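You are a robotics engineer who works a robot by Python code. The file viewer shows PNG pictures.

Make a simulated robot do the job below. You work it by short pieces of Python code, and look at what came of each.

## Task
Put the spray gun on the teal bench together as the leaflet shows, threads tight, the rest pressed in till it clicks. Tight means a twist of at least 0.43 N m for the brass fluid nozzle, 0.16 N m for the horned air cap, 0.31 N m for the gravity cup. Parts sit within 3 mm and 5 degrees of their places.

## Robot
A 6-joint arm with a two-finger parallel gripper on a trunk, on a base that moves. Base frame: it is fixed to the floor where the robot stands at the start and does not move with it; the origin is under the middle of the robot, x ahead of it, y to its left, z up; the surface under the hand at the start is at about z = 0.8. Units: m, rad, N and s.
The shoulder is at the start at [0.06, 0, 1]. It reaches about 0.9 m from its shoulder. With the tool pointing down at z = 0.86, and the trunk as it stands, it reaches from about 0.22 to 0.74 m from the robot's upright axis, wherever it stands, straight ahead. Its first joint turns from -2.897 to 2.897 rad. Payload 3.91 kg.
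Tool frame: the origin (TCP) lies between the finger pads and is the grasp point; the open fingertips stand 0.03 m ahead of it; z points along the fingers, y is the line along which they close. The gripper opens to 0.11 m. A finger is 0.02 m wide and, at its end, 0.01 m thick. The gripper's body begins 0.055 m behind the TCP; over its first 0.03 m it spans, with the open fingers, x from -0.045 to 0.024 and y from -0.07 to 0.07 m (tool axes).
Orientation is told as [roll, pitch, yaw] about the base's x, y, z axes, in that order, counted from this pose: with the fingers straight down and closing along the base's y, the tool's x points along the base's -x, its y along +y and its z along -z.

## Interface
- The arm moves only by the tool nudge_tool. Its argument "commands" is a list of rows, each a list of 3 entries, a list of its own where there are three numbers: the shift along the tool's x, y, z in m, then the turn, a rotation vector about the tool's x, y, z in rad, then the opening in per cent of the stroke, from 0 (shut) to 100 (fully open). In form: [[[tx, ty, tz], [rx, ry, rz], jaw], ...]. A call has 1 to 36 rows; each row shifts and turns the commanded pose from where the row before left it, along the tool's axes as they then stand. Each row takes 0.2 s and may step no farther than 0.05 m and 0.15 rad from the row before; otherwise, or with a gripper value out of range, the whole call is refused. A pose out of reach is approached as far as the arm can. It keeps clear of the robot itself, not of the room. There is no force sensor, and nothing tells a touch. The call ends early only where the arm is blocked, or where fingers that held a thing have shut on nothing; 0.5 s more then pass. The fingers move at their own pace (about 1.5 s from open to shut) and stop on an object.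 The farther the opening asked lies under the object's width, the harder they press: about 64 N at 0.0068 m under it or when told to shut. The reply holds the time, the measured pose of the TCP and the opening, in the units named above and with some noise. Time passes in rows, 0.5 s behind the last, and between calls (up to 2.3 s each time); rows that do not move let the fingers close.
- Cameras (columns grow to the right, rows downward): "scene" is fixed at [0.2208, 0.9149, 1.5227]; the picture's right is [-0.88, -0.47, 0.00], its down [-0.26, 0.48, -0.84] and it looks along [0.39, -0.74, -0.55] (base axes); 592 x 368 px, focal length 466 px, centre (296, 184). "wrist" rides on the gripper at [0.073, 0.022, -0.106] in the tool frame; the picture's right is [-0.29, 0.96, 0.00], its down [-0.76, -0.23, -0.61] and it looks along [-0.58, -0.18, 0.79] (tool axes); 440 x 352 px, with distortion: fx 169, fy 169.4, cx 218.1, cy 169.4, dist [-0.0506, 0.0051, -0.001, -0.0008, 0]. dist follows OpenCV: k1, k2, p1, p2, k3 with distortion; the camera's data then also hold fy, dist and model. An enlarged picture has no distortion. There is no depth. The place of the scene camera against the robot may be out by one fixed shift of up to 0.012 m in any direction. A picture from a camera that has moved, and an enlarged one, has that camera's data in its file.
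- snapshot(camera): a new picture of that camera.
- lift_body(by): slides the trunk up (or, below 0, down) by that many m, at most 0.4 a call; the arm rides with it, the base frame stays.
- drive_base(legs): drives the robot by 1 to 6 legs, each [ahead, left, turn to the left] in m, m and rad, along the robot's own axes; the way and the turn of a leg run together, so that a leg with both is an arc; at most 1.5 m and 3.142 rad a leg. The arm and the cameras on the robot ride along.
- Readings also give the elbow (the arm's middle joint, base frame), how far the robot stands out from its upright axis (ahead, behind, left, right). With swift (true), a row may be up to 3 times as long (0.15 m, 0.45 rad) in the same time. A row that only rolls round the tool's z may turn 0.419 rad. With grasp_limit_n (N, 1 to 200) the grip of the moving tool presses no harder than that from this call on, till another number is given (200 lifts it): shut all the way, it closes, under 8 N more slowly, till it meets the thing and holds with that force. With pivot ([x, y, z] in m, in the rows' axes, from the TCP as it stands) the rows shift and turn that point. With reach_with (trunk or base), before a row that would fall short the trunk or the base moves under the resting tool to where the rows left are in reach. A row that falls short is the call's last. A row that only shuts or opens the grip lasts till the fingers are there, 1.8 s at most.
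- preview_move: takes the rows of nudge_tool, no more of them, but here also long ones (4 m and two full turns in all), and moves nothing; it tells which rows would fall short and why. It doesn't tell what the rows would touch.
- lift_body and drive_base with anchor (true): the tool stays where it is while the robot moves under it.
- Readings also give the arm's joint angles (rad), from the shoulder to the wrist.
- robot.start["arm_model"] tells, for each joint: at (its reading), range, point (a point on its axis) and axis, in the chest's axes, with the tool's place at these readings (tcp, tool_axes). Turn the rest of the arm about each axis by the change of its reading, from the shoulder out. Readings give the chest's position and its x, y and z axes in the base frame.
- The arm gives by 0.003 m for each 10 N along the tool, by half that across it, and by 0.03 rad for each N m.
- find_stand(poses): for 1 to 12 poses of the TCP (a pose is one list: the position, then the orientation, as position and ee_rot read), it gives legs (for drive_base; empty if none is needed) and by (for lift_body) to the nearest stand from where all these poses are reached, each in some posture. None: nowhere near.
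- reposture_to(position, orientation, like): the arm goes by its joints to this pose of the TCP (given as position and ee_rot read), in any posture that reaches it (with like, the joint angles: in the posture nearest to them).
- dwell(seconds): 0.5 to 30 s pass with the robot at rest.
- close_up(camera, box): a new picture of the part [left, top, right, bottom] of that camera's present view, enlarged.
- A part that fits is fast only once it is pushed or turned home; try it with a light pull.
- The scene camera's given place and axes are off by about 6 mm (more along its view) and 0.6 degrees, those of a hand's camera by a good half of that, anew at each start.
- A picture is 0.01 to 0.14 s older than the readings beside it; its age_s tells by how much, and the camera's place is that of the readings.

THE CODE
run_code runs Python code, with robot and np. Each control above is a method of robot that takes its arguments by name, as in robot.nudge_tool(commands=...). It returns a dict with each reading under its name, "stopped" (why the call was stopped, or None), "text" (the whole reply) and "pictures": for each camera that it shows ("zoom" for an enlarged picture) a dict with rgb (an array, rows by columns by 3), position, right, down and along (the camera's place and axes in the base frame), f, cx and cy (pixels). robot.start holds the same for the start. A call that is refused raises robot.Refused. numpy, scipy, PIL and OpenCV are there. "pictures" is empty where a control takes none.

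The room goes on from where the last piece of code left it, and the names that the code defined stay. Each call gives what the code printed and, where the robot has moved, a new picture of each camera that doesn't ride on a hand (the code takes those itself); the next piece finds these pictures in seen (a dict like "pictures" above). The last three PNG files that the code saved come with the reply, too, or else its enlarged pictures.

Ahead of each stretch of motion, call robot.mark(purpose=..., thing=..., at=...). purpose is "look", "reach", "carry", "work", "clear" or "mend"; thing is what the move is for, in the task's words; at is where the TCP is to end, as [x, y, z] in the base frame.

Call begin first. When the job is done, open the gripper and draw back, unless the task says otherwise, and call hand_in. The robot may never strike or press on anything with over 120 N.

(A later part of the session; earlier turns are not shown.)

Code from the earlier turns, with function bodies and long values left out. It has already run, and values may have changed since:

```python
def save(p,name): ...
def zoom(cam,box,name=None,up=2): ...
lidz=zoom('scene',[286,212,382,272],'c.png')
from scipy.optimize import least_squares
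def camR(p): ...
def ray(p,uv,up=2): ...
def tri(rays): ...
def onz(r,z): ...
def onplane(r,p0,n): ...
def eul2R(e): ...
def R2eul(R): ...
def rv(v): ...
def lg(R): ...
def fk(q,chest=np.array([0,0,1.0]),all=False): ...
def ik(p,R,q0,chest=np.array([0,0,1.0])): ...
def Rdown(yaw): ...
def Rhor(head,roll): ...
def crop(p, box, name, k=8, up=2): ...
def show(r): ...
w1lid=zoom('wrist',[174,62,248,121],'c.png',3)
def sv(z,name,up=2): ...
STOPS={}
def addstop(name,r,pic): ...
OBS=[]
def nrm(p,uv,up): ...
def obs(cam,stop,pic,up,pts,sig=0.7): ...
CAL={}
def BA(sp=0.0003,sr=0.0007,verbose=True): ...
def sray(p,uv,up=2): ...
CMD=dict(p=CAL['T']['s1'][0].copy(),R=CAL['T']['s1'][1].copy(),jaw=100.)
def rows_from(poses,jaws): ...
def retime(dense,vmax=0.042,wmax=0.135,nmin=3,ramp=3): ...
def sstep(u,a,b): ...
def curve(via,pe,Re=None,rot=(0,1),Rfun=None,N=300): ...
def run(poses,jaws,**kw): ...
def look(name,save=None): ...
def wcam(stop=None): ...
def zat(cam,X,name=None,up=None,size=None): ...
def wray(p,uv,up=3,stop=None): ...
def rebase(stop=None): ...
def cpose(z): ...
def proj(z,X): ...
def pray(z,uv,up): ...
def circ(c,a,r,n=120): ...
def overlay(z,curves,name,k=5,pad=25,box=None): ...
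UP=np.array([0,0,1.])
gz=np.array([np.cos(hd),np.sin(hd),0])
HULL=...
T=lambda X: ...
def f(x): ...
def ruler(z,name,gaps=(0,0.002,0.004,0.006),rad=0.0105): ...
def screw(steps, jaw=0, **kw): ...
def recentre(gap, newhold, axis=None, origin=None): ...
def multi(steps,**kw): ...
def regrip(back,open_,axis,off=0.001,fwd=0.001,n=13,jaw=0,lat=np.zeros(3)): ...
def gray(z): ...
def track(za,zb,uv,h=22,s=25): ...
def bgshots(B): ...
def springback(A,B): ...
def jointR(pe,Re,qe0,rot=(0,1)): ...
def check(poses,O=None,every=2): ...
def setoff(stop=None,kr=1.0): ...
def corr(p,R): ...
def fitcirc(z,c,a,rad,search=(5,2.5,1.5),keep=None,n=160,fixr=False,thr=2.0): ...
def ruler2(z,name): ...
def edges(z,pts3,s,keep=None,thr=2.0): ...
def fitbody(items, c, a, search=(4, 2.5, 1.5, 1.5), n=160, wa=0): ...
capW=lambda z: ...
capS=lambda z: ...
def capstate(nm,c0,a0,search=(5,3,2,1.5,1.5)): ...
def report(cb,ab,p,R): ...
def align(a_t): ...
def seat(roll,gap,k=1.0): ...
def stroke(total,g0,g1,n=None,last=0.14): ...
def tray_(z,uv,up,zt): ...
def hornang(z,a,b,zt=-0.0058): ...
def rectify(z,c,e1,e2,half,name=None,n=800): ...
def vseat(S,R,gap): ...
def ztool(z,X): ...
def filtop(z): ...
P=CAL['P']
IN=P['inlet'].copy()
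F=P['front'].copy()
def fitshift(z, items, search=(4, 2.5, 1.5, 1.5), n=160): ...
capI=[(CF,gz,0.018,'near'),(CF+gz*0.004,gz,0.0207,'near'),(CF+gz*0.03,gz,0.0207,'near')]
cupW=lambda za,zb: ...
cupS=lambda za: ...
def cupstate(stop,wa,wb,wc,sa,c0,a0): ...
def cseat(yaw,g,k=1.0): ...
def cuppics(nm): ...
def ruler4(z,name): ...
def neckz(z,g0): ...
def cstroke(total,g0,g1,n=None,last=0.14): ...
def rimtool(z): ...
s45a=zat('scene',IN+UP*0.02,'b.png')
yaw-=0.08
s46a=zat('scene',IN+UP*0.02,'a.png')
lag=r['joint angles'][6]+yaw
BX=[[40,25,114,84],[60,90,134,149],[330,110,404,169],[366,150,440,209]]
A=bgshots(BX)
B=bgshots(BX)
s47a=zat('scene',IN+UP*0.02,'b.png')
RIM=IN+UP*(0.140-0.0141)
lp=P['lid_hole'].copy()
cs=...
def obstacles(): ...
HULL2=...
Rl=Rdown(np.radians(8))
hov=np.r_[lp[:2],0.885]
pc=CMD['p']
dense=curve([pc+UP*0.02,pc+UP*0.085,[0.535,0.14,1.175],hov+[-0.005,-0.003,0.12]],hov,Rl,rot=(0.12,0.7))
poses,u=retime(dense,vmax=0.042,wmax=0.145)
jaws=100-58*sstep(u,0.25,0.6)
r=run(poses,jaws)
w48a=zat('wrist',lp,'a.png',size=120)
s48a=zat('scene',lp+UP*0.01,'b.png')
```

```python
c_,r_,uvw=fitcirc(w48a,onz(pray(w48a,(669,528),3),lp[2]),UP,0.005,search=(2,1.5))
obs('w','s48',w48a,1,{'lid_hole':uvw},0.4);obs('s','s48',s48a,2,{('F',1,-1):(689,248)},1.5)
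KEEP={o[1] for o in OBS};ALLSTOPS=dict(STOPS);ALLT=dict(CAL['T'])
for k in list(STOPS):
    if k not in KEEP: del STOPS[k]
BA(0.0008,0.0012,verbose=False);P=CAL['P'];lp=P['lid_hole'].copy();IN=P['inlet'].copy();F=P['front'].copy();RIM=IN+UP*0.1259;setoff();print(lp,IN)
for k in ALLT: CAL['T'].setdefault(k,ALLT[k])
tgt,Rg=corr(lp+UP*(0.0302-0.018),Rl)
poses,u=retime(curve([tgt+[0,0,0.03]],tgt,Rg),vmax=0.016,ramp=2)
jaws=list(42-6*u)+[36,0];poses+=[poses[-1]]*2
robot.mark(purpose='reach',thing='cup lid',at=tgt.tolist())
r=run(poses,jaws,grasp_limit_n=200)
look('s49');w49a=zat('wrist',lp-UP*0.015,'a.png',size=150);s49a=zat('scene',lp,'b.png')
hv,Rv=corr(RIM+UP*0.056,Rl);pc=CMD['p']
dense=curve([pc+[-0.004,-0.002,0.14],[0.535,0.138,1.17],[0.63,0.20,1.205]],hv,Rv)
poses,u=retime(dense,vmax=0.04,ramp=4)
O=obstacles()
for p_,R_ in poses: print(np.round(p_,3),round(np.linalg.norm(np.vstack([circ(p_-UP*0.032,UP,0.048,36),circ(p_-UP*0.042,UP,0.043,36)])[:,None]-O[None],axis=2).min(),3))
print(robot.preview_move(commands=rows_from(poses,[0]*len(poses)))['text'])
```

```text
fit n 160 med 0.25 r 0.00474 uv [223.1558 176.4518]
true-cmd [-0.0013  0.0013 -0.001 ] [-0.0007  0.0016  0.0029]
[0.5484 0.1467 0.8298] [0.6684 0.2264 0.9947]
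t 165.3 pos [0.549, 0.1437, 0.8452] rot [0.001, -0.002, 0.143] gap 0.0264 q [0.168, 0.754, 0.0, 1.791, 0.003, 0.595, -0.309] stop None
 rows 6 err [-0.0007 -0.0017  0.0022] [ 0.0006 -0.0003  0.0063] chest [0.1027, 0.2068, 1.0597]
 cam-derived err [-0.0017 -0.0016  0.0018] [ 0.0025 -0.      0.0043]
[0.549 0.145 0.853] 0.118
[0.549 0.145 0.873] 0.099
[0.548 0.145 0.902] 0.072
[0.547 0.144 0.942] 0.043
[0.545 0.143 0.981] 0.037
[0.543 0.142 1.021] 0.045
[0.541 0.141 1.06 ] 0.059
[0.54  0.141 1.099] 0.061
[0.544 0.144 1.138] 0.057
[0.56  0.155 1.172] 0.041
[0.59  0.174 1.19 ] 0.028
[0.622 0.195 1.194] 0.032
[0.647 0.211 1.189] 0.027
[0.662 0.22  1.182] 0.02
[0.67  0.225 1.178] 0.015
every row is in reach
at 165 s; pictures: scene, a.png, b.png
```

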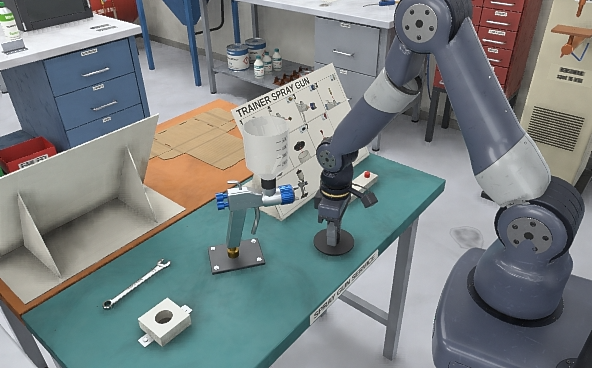

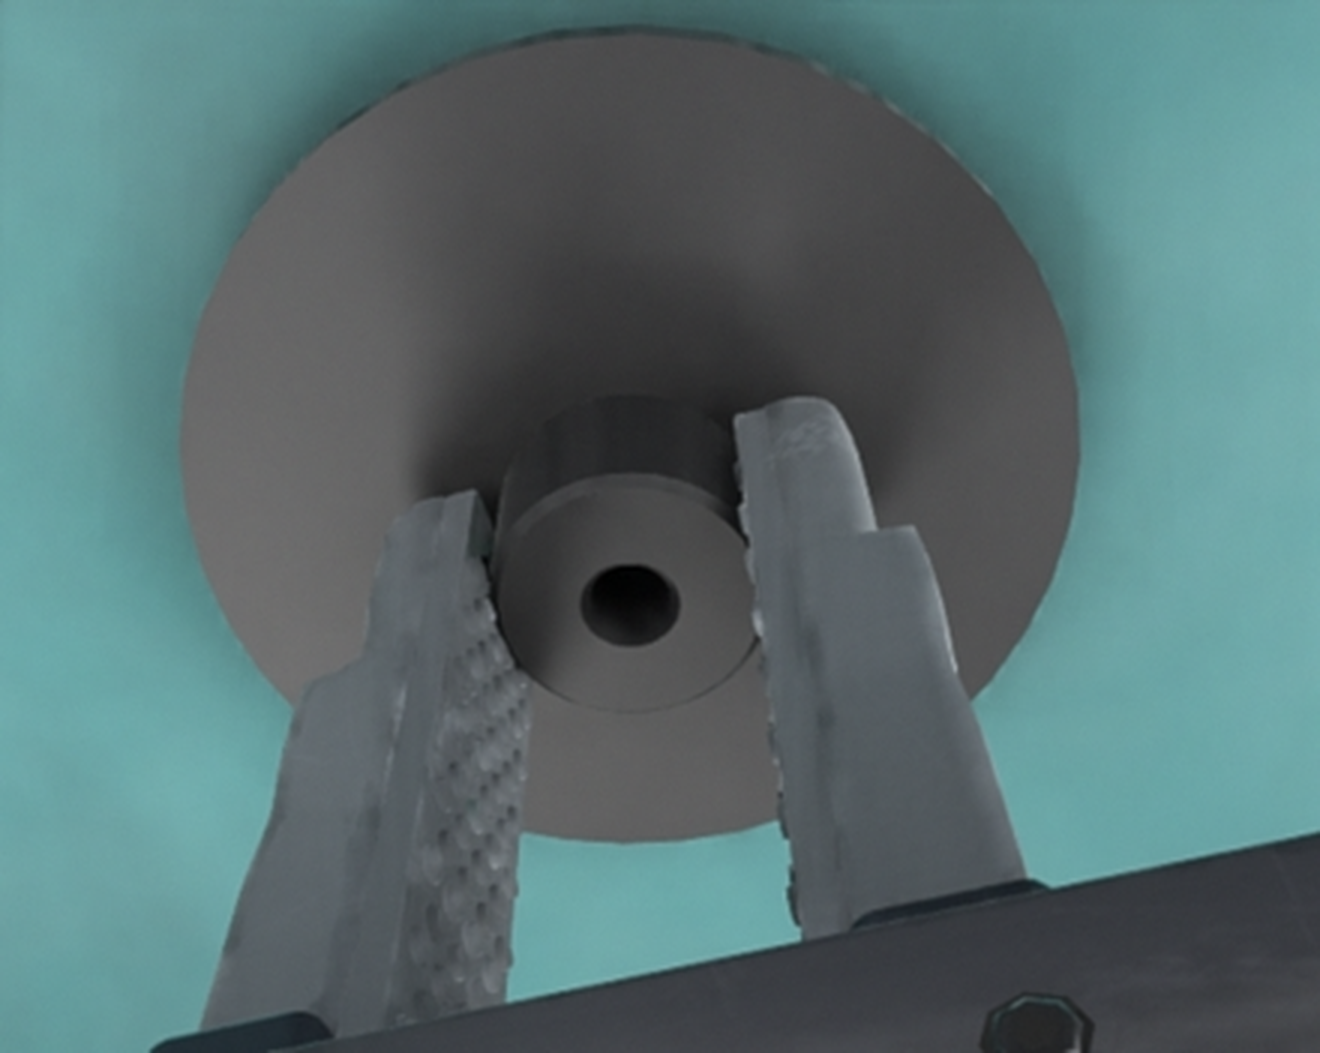

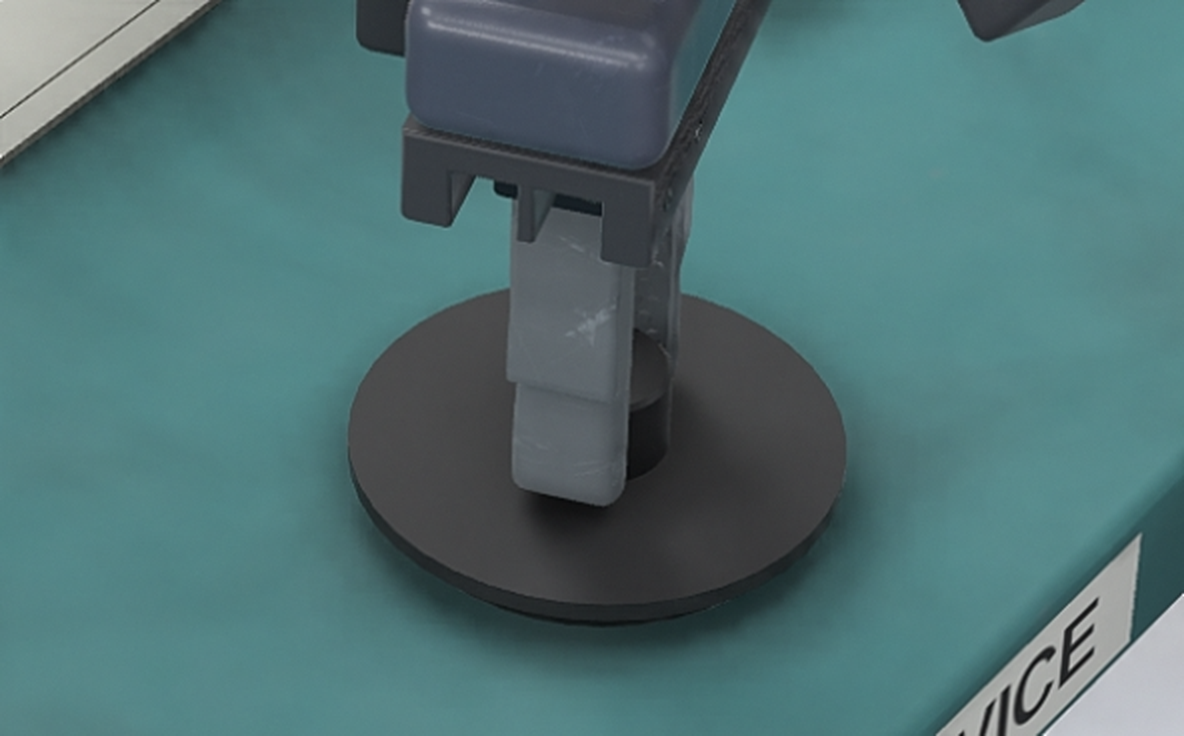

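```python
import inspect
robot.mark(purpose='carry',thing='cup lid',at=[float(x) for x in poses[-1][0]])
r=run(poses,0);pic=look('s50','w50.png')
z50s=zat('scene',RIM+UP*0.01,'s50.png',size=70)
z50w=zat('wrist',RIM+UP*0.01,'w50a.png',size=150)
```

```text
t 168.8 pos [0.6702, 0.2281, 1.1785] rot [0.001, 0.0, 0.143] gap 0.0264 q [-0.038, 0.567, 0.0, 0.908, 0.002, 1.665, -0.101] stop None
 rows 15 err [0.0005 0.003  0.0009] [0.0003 0.0017 0.0063] chest [0.1028, 0.2071, 1.0597]
 cam-derived err [0.0007 0.0053 0.0017] [-0.0001  0.0002  0.0049]
at 169 s; pictures: scene, w50.png, s50.png, w50a.png
```

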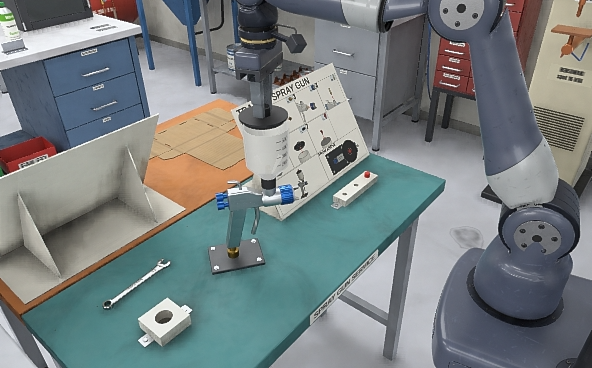

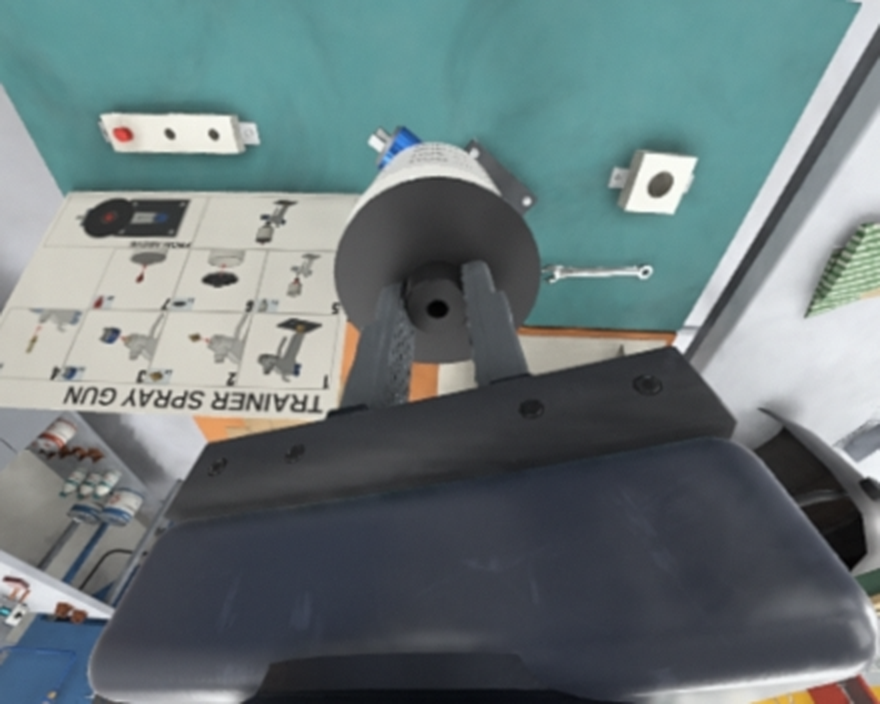

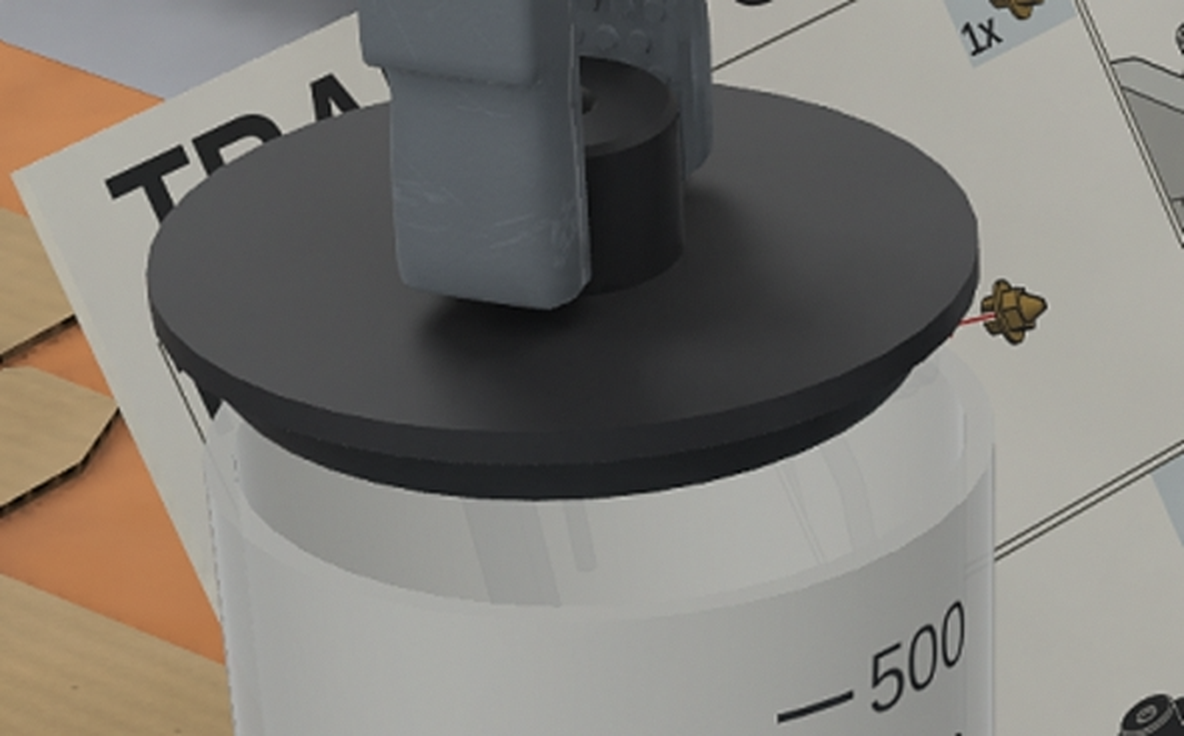

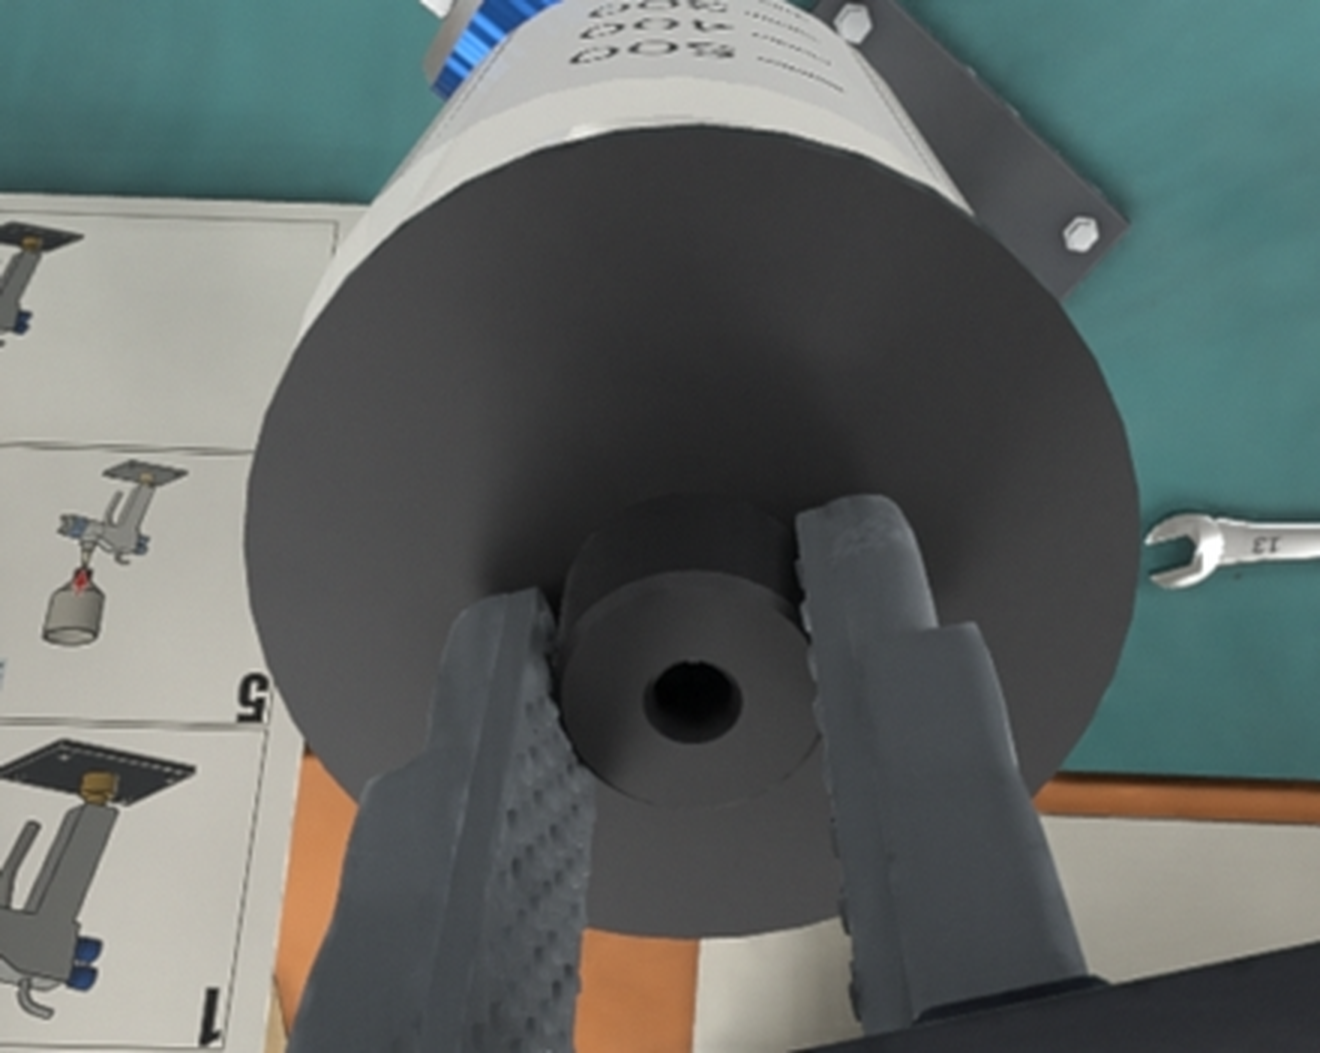

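```python
p,R=CAL['T']['s50'];print(p)
z50c=zat('wrist',F-gz*0.012,'w50b.png',size=74)
print(gz,F,capI)
d=fitshift(z50c,capI)
Lc=p+R@np.array([0,0,0.033]);La=-R[:,2]
overlay(z50s,[circ(Lc,La,0.048,80),circ(RIM,UP,0.0465,80),circ(RIM,UP,0.043,80),circ(Lc-La*0.004,La,0.048,80)],'o1.png')
overlay(z50c,[circ(c,a,r_,60) for c,a,r_,m in capI]+[circ(c+d,a,r_,60) for c,a,r_,m in capI],'o2.png')
overlay(z50w,[circ(Lc,La,0.048,80),circ(RIM,UP,0.0465,80),circ(RIM,UP,0.043,80),circ(Lc+La*0.018,La,0.014,40)],'o3.png')
```

```text
[0.6704 0.2304 1.1793]
[0.7248 0.689  0.    ] [0.6434 0.203  0.9499] [(array([0.63  , 0.1902, 0.9499]), array([0.7248, 0.689 , 0.    ]), 0.018, 'near'), (array([0.6329, 0.193 , 0.9499]), array([0.7248, 0.689 , 0.    ]), 0.0207, 'near'), (array([0.6517, 0.2109, 0.9499]), array([0.7248, 0.689 , 0.    ]), 0.0207, 'near')]
  shift n [3, 21, 21] med 0.58 [0.0003 0.     0.    ]
o1.png box [44, 13, 523, 336] k 2
o2.png box [144, 84, 344, 313] k 4
o3.png box [56, 0, 405, 338] k 3
at 169 s; pictures: o1.png, o2.png, o3.png
```

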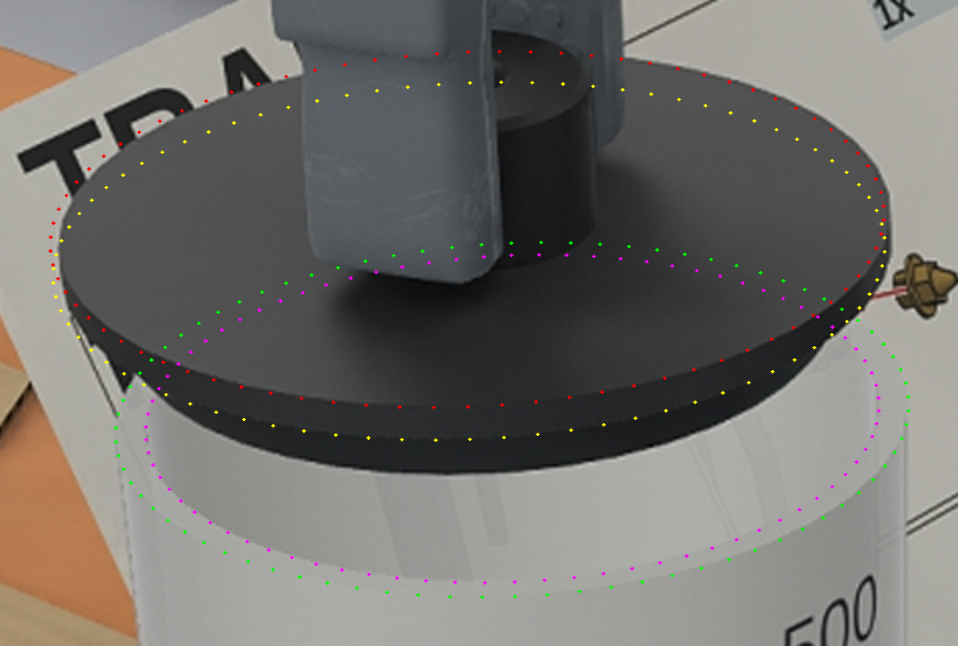

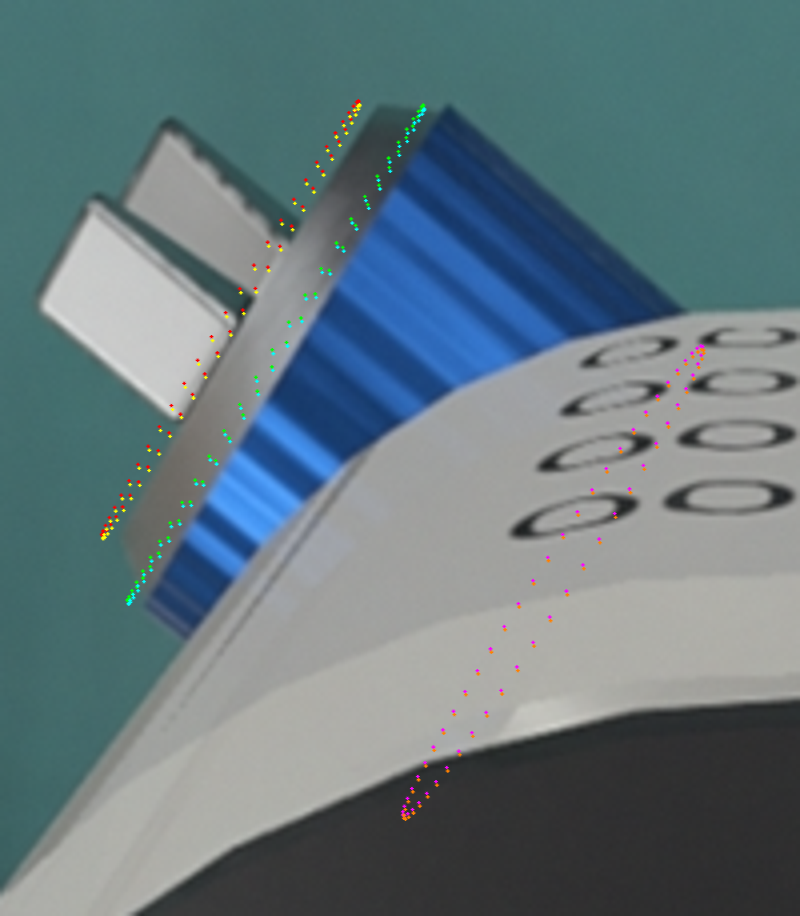

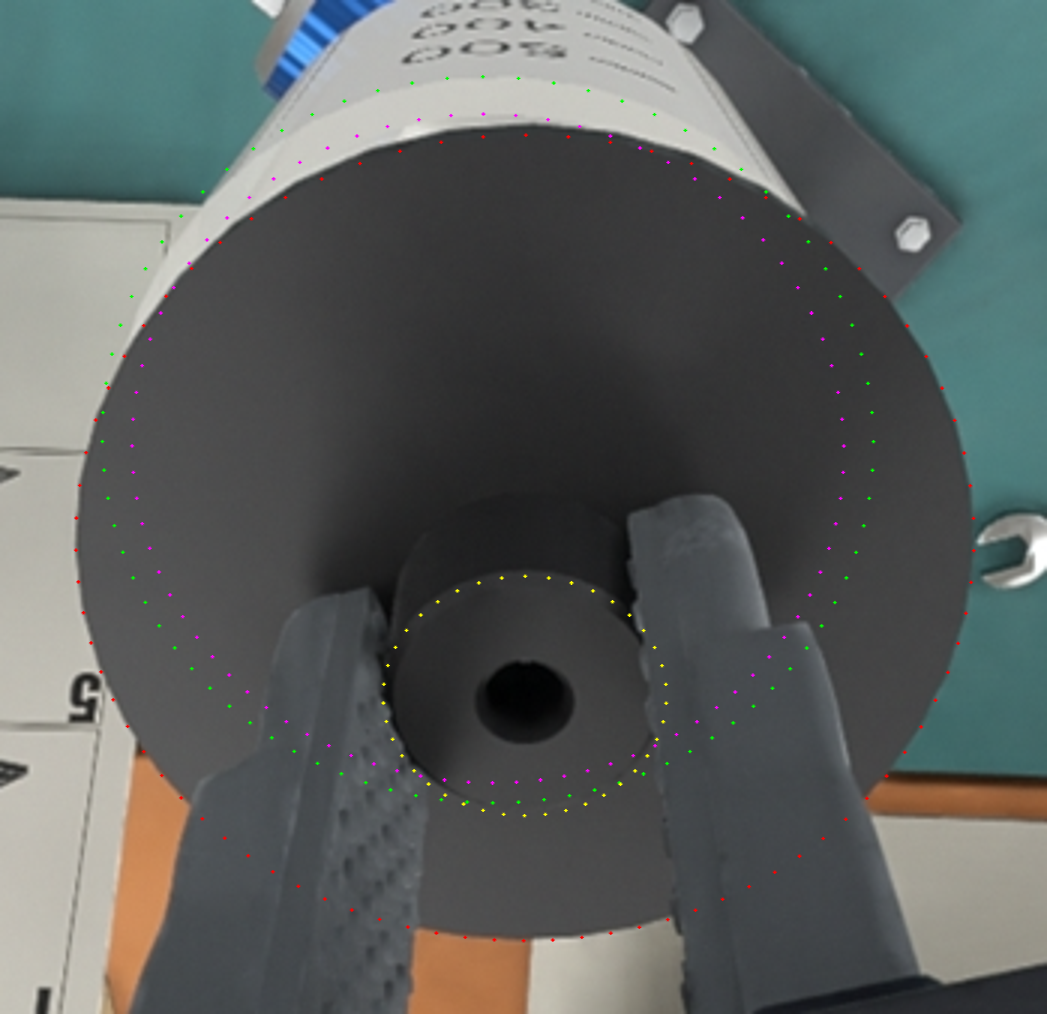

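```python
P=CAL['P']
z50d=zat('wrist',(P['bFL']+P['bRL'])/2,'w50d.png',size=74)
z50e=zat('wrist',(P['trayA']+P['trayC'])/2,'w50e.png',size=100)
print(proj(z50d,np.array([P['bFL'],P['bRL']]))*3)
print(proj(z50e,np.array([P[k] for k in ['trayA','trayB','trayC','trayD','plug_top']]))*3)
ps=[]
for i in range(6):
    pc=robot.snapshot(camera='wrist')['pictures']['wrist'];R_=camR(pc)@CAL['nR'].T;ps.append(np.r_[pc['position']-R_@CAL['np'],lg(R_@CMD['R'].T)])
print(np.array(ps))
```

```text
[[419.1655 314.614 ]
 [875.0187 730.1467]]
[[1112.8203  669.6042]
 [1047.6008  440.4518]
 [ 221.9955  397.3412]
 [ 336.3241  631.0323]
 [ 352.8292  530.2811]]
[[ 0.6704  0.2304  1.1793 -0.0001  0.0002  0.0049]
 [ 0.6704  0.2304  1.1793 -0.0001  0.0002  0.0049]
 [ 0.6704  0.2304  1.1793 -0.0001  0.0002  0.0049]
 [ 0.6704  0.2304  1.1793 -0.0001  0.0002  0.0049]
 [ 0.6704  0.2304  1.1793 -0.0001  0.0002  0.0049]
 [ 0.6704  0.2304  1.1793 -0.0001  0.0002  0.0049]]
at 169 s; pictures: w50d.png, w50e.png
```

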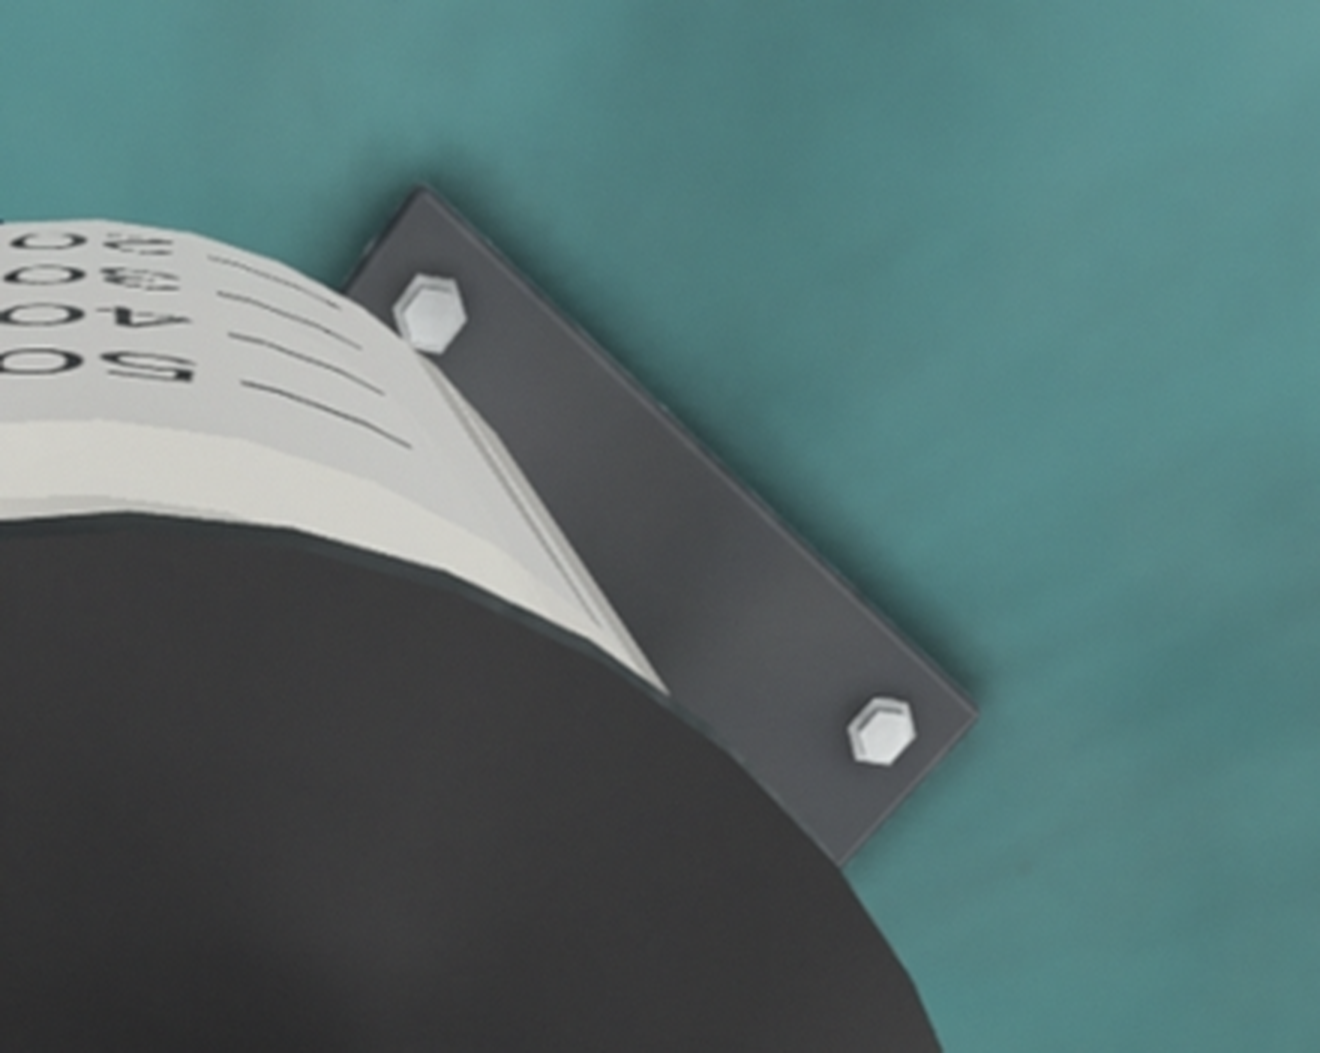

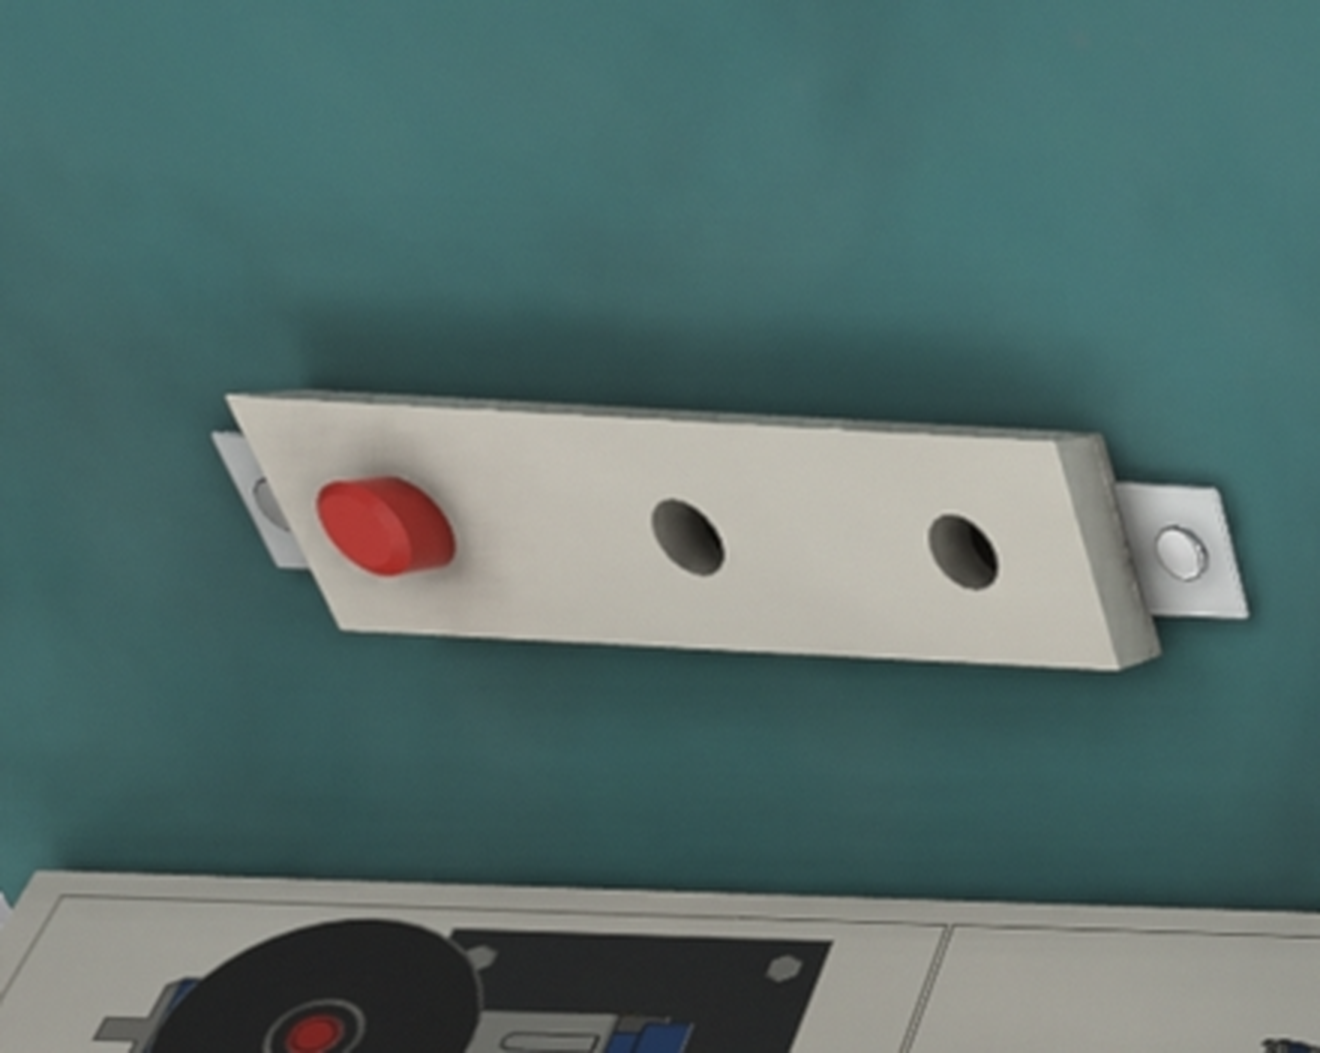

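```python
p0,R0=[np.array(x) for x in CAL['T']['s50']]
marks=[(z50d,P['bFL'],(433,320)),(z50d,P['bRL'],(885,737)),(z50e,P['trayA'],(1117,671)),(z50e,P['trayB'],(1055,440)),(z50e,P['trayC'],(225,394)),(z50e,P['trayD'],(340,630))]
x=np.zeros(13)
def un(x):
    p=p0+x[:3];R=rv(x[3:6])@R0;CAL['T']['s50']=(p,R)
    ct=np.array([0,0,0.033])+x[6:9];at=np.array([x[9],x[10],-1.]);at/=np.linalg.norm(at)
    return p,R,p+R@ct,R@at,RIM+np.array([x[11],x[12],0])
def items(x):
    p,R,c,a,rim=un(x)
    return [(z50w,c,a,0.048,'far'),(z50w,c-a*0.004,a,0.048,'near'),(z50w,c+a*0.018,a,0.0048,'all'),(z50s,c,a,0.048,'all'),(z50s,c-a*0.004,a,0.048,'near'),(z50s,rim,UP,0.0465,'near'),(z50s,rim,UP,0.043,'near'),(z50w,rim,UP,0.0465,'near'),(z50d,rim,UP,0.0465,'near')]
for it,s in enumerate((6,4,3,2,1.5,1.5)):
    D=[]
    for z,c,a,rad,m in items(x):
        X=circ(c,a,rad,200);o=cpose(z)[0];nr=((X-c)*(o-X)).sum(1)>0
        D.append(edges(z,X,s,None if m=='all' else nr if m=='near' else ~nr))
    def f(x):
        I=items(x)
        return np.concatenate([0.5*((proj(z,circ(c,a,rad,200))-E)*nn).sum(1)[ok] for (z,c,a,rad,m),(E,nn,ok) in zip(I,D)]+[(proj(z,X)[0]-np.array(uv)/3)/0.8 for z,X,uv in marks]+[x[:3]/0.002,x[3:6]/0.002,x[11:]/0.0005])
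    so=least_squares(f,x,x_scale=1e-3,loss='soft_l1',f_scale=0.6);x=so.x
p,R,c,a,rim=un(x)
print([int(d[2].sum()) for d in D],np.median(np.abs(so.fun)));print(x);print('hand',p,'lid',c,a,'rim',rim,'lid-rim',c-rim);print(so.fun[-20:])
overlay(z50s,[circ(c,a,r_,80) for z,c,a,r_,m in items(x) if z is z50s]+[circ(c-a*0.012,a,0.041,80)],'o1.png')
overlay(z50w,[circ(c,a,r_,80) for z,c,a,r_,m in items(x) if z is z50w],'o3.png')
```

```text
[105, 57, 199, 175, 89, 72, 77, 50, 25] 0.12093954711934334
[ 0.0003 -0.0019 -0.0007  0.001   0.0024  0.0019 -0.0001 -0.0001  0.     -0.0012  0.0026  0.0003 -0.0003]
hand [0.6707 0.2284 1.1786] lid [0.6707 0.2284 1.1456] [0.0018 0.0012 1.    ] rim [0.6687 0.226  1.1206] lid-rim [0.002  0.0024 0.025 ]
[-0.9541 -0.4229  0.0719 -0.6119  0.7034 -0.5902 -0.2595 -0.0067  0.4937  0.3823 -0.109  -0.2842  0.1317 -0.9684 -0.3468  0.4936  1.2089  0.9553  0.6807
 -0.6572]
o1.png box [48, 13, 522, 335] k 2
o3.png box [56, 0, 405, 338] k 3
at 169 s; pictures: o1.png, o3.png
```

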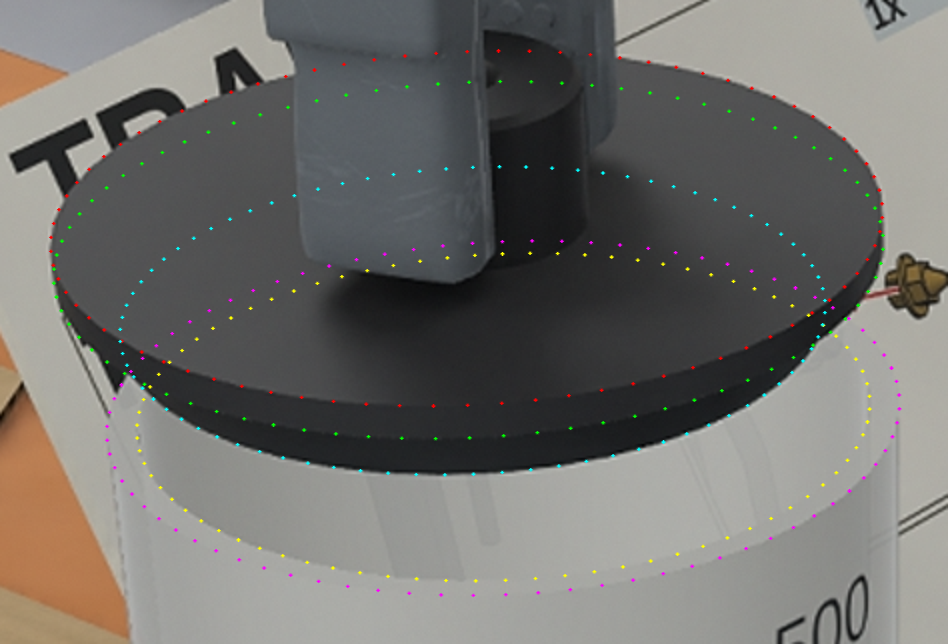

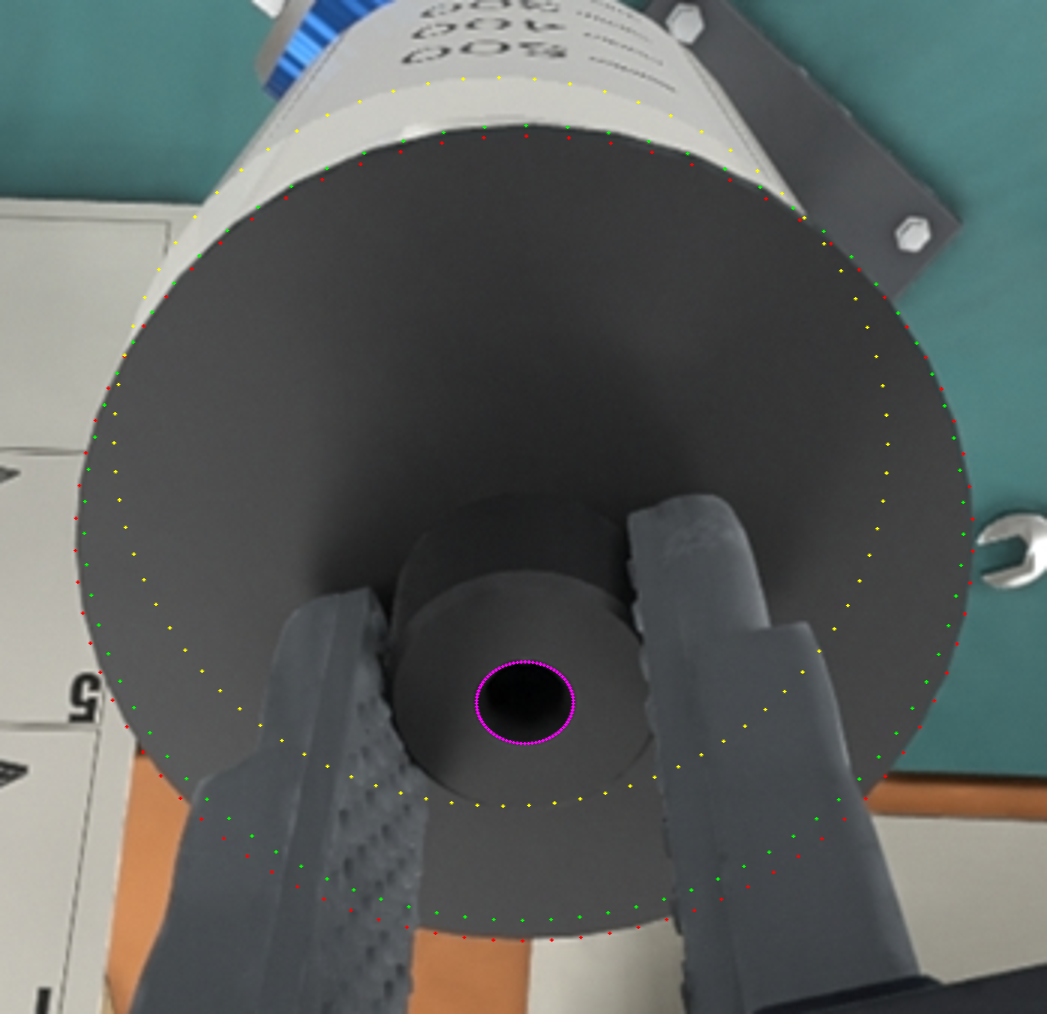

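```python
xl=x.copy();RIM2=rim.copy()
def lidfit(stop,zw,zs,x0,search=(5,4,3,2,1.5,1.5),rimw=True,rims=True):
    p0,R0=[np.array(v) for v in CAL['T'][stop]]
    def un(x):
        p=p0+x[:3];R=rv(x[3:6])@R0;CAL['T'][stop]=(p,R)
        ct=np.array([0,0,0.033])+x[6:9];at=np.array([x[9],x[10],-1.]);at/=np.linalg.norm(at)
        return p,R,p+R@ct,R@at
    def items(x):
        p,R,c,a=un(x)
        return [(zw,c,a,0.048,'far'),(zw,c-a*0.004,a,0.048,'near'),(zw,c+a*0.018,a,0.0048,'all'),(zs,c,a,0.048,'all'),(zs,c-a*0.004,a,0.048,'near')]+([(zw,RIM2,UP,0.0465,'near')] if rimw else [])
    x=x0.copy()
    for s in search:
        D=[]
        for z,c,a,rad,m in items(x):
            X=circ(c,a,rad,200);o=cpose(z)[0];nr=((X-c)*(o-X)).sum(1)>0
            D.append(edges(z,X,s,None if m=='all' else nr if m=='near' else ~nr))
        def f(x):
            return np.concatenate([0.5*((proj(z,circ(c,a,rad,200))-E)*nn).sum(1)[ok] for (z,c,a,rad,m),(E,nn,ok) in zip(items(x),D)]+[(x[:3]-x0[:3])/0.001,(x[3:6]-x0[3:6])/0.002])
        so=least_squares(f,x,x_scale=1e-3,loss='cauchy',f_scale=0.5);x=so.x
    p,R,c,a=un(x);print([int(d[2].sum()) for d in D],round(np.median(np.abs(so.fun)),2),'x',x);print('hand',p,'true-cmd',p-CMD['p'],'axis',a,'lid-rim',c-RIM2)
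    overlay(zs,[circ(c_,a_,r_,80) for z,c_,a_,r_,m in items(x) if z is zs]+[circ(RIM2,UP,0.0465,80)],'o1.png')
    overlay(zw,[circ(c_,a_,r_,80) for z,c_,a_,r_,m in items(x) if z is zw],'o3.png')
    return x,c,a
d=rim+UP*0.0135-c;Rn=rv(np.cross(a,UP))@CMD['R']
pe=CMD['p']+d
poses,u=retime(curve([CMD['p']+np.array([d[0],d[1],d[2]*0.5])],pe,Rn),vmax=0.004,ramp=2)
robot.mark(purpose='carry',thing='cup lid',at=[float(v) for v in pe])
r=run(poses,0);pic=look('s51')
z51s=zat('scene',RIM+UP*0.01,'s51.png',size=70);z51w=zat('wrist',RIM+UP*0.01,None,size=150)
x0=np.r_[(np.array(r['position'])-CAL['T']['s51'][0])*0.5,0,0,0,xl[6:11]]
x51,c,a=lidfit('s51',z51w,z51s,x0)
```

```text
t 170.0 pos [0.6678, 0.2242, 1.1669] rot [0.001, -0.002, 0.143] gap 0.0264 q [-0.028, 0.562, 0.0, 0.951, 0.002, 1.627, -0.11] stop None
 rows 5 err [0.0001 0.0016 0.0008] [-0.0004 -0.      0.1479] chest [0.1028, 0.207, 1.0597]
 cam-derived err [0.0011 0.0012 0.0005] [-0.0007  0.0032  0.0063]
[109, 58, 198, 172, 93, 36] 0.12 x [-0.001   0.0011  0.001  -0.0002 -0.0042  0.     -0.     -0.0001  0.0001 -0.0055 -0.0004]
hand [0.6679 0.2249 1.1676] true-cmd [0.0001 0.0023 0.0015] axis [ 0.0011 -0.0007  1.    ] lid-rim [-0.0007 -0.0011  0.0139]
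o1.png box [70, 52, 533, 335] k 2
o3.png box [37, 0, 387, 317] k 3
at 170 s; pictures: scene, s51.png, o1.png, o3.png
```

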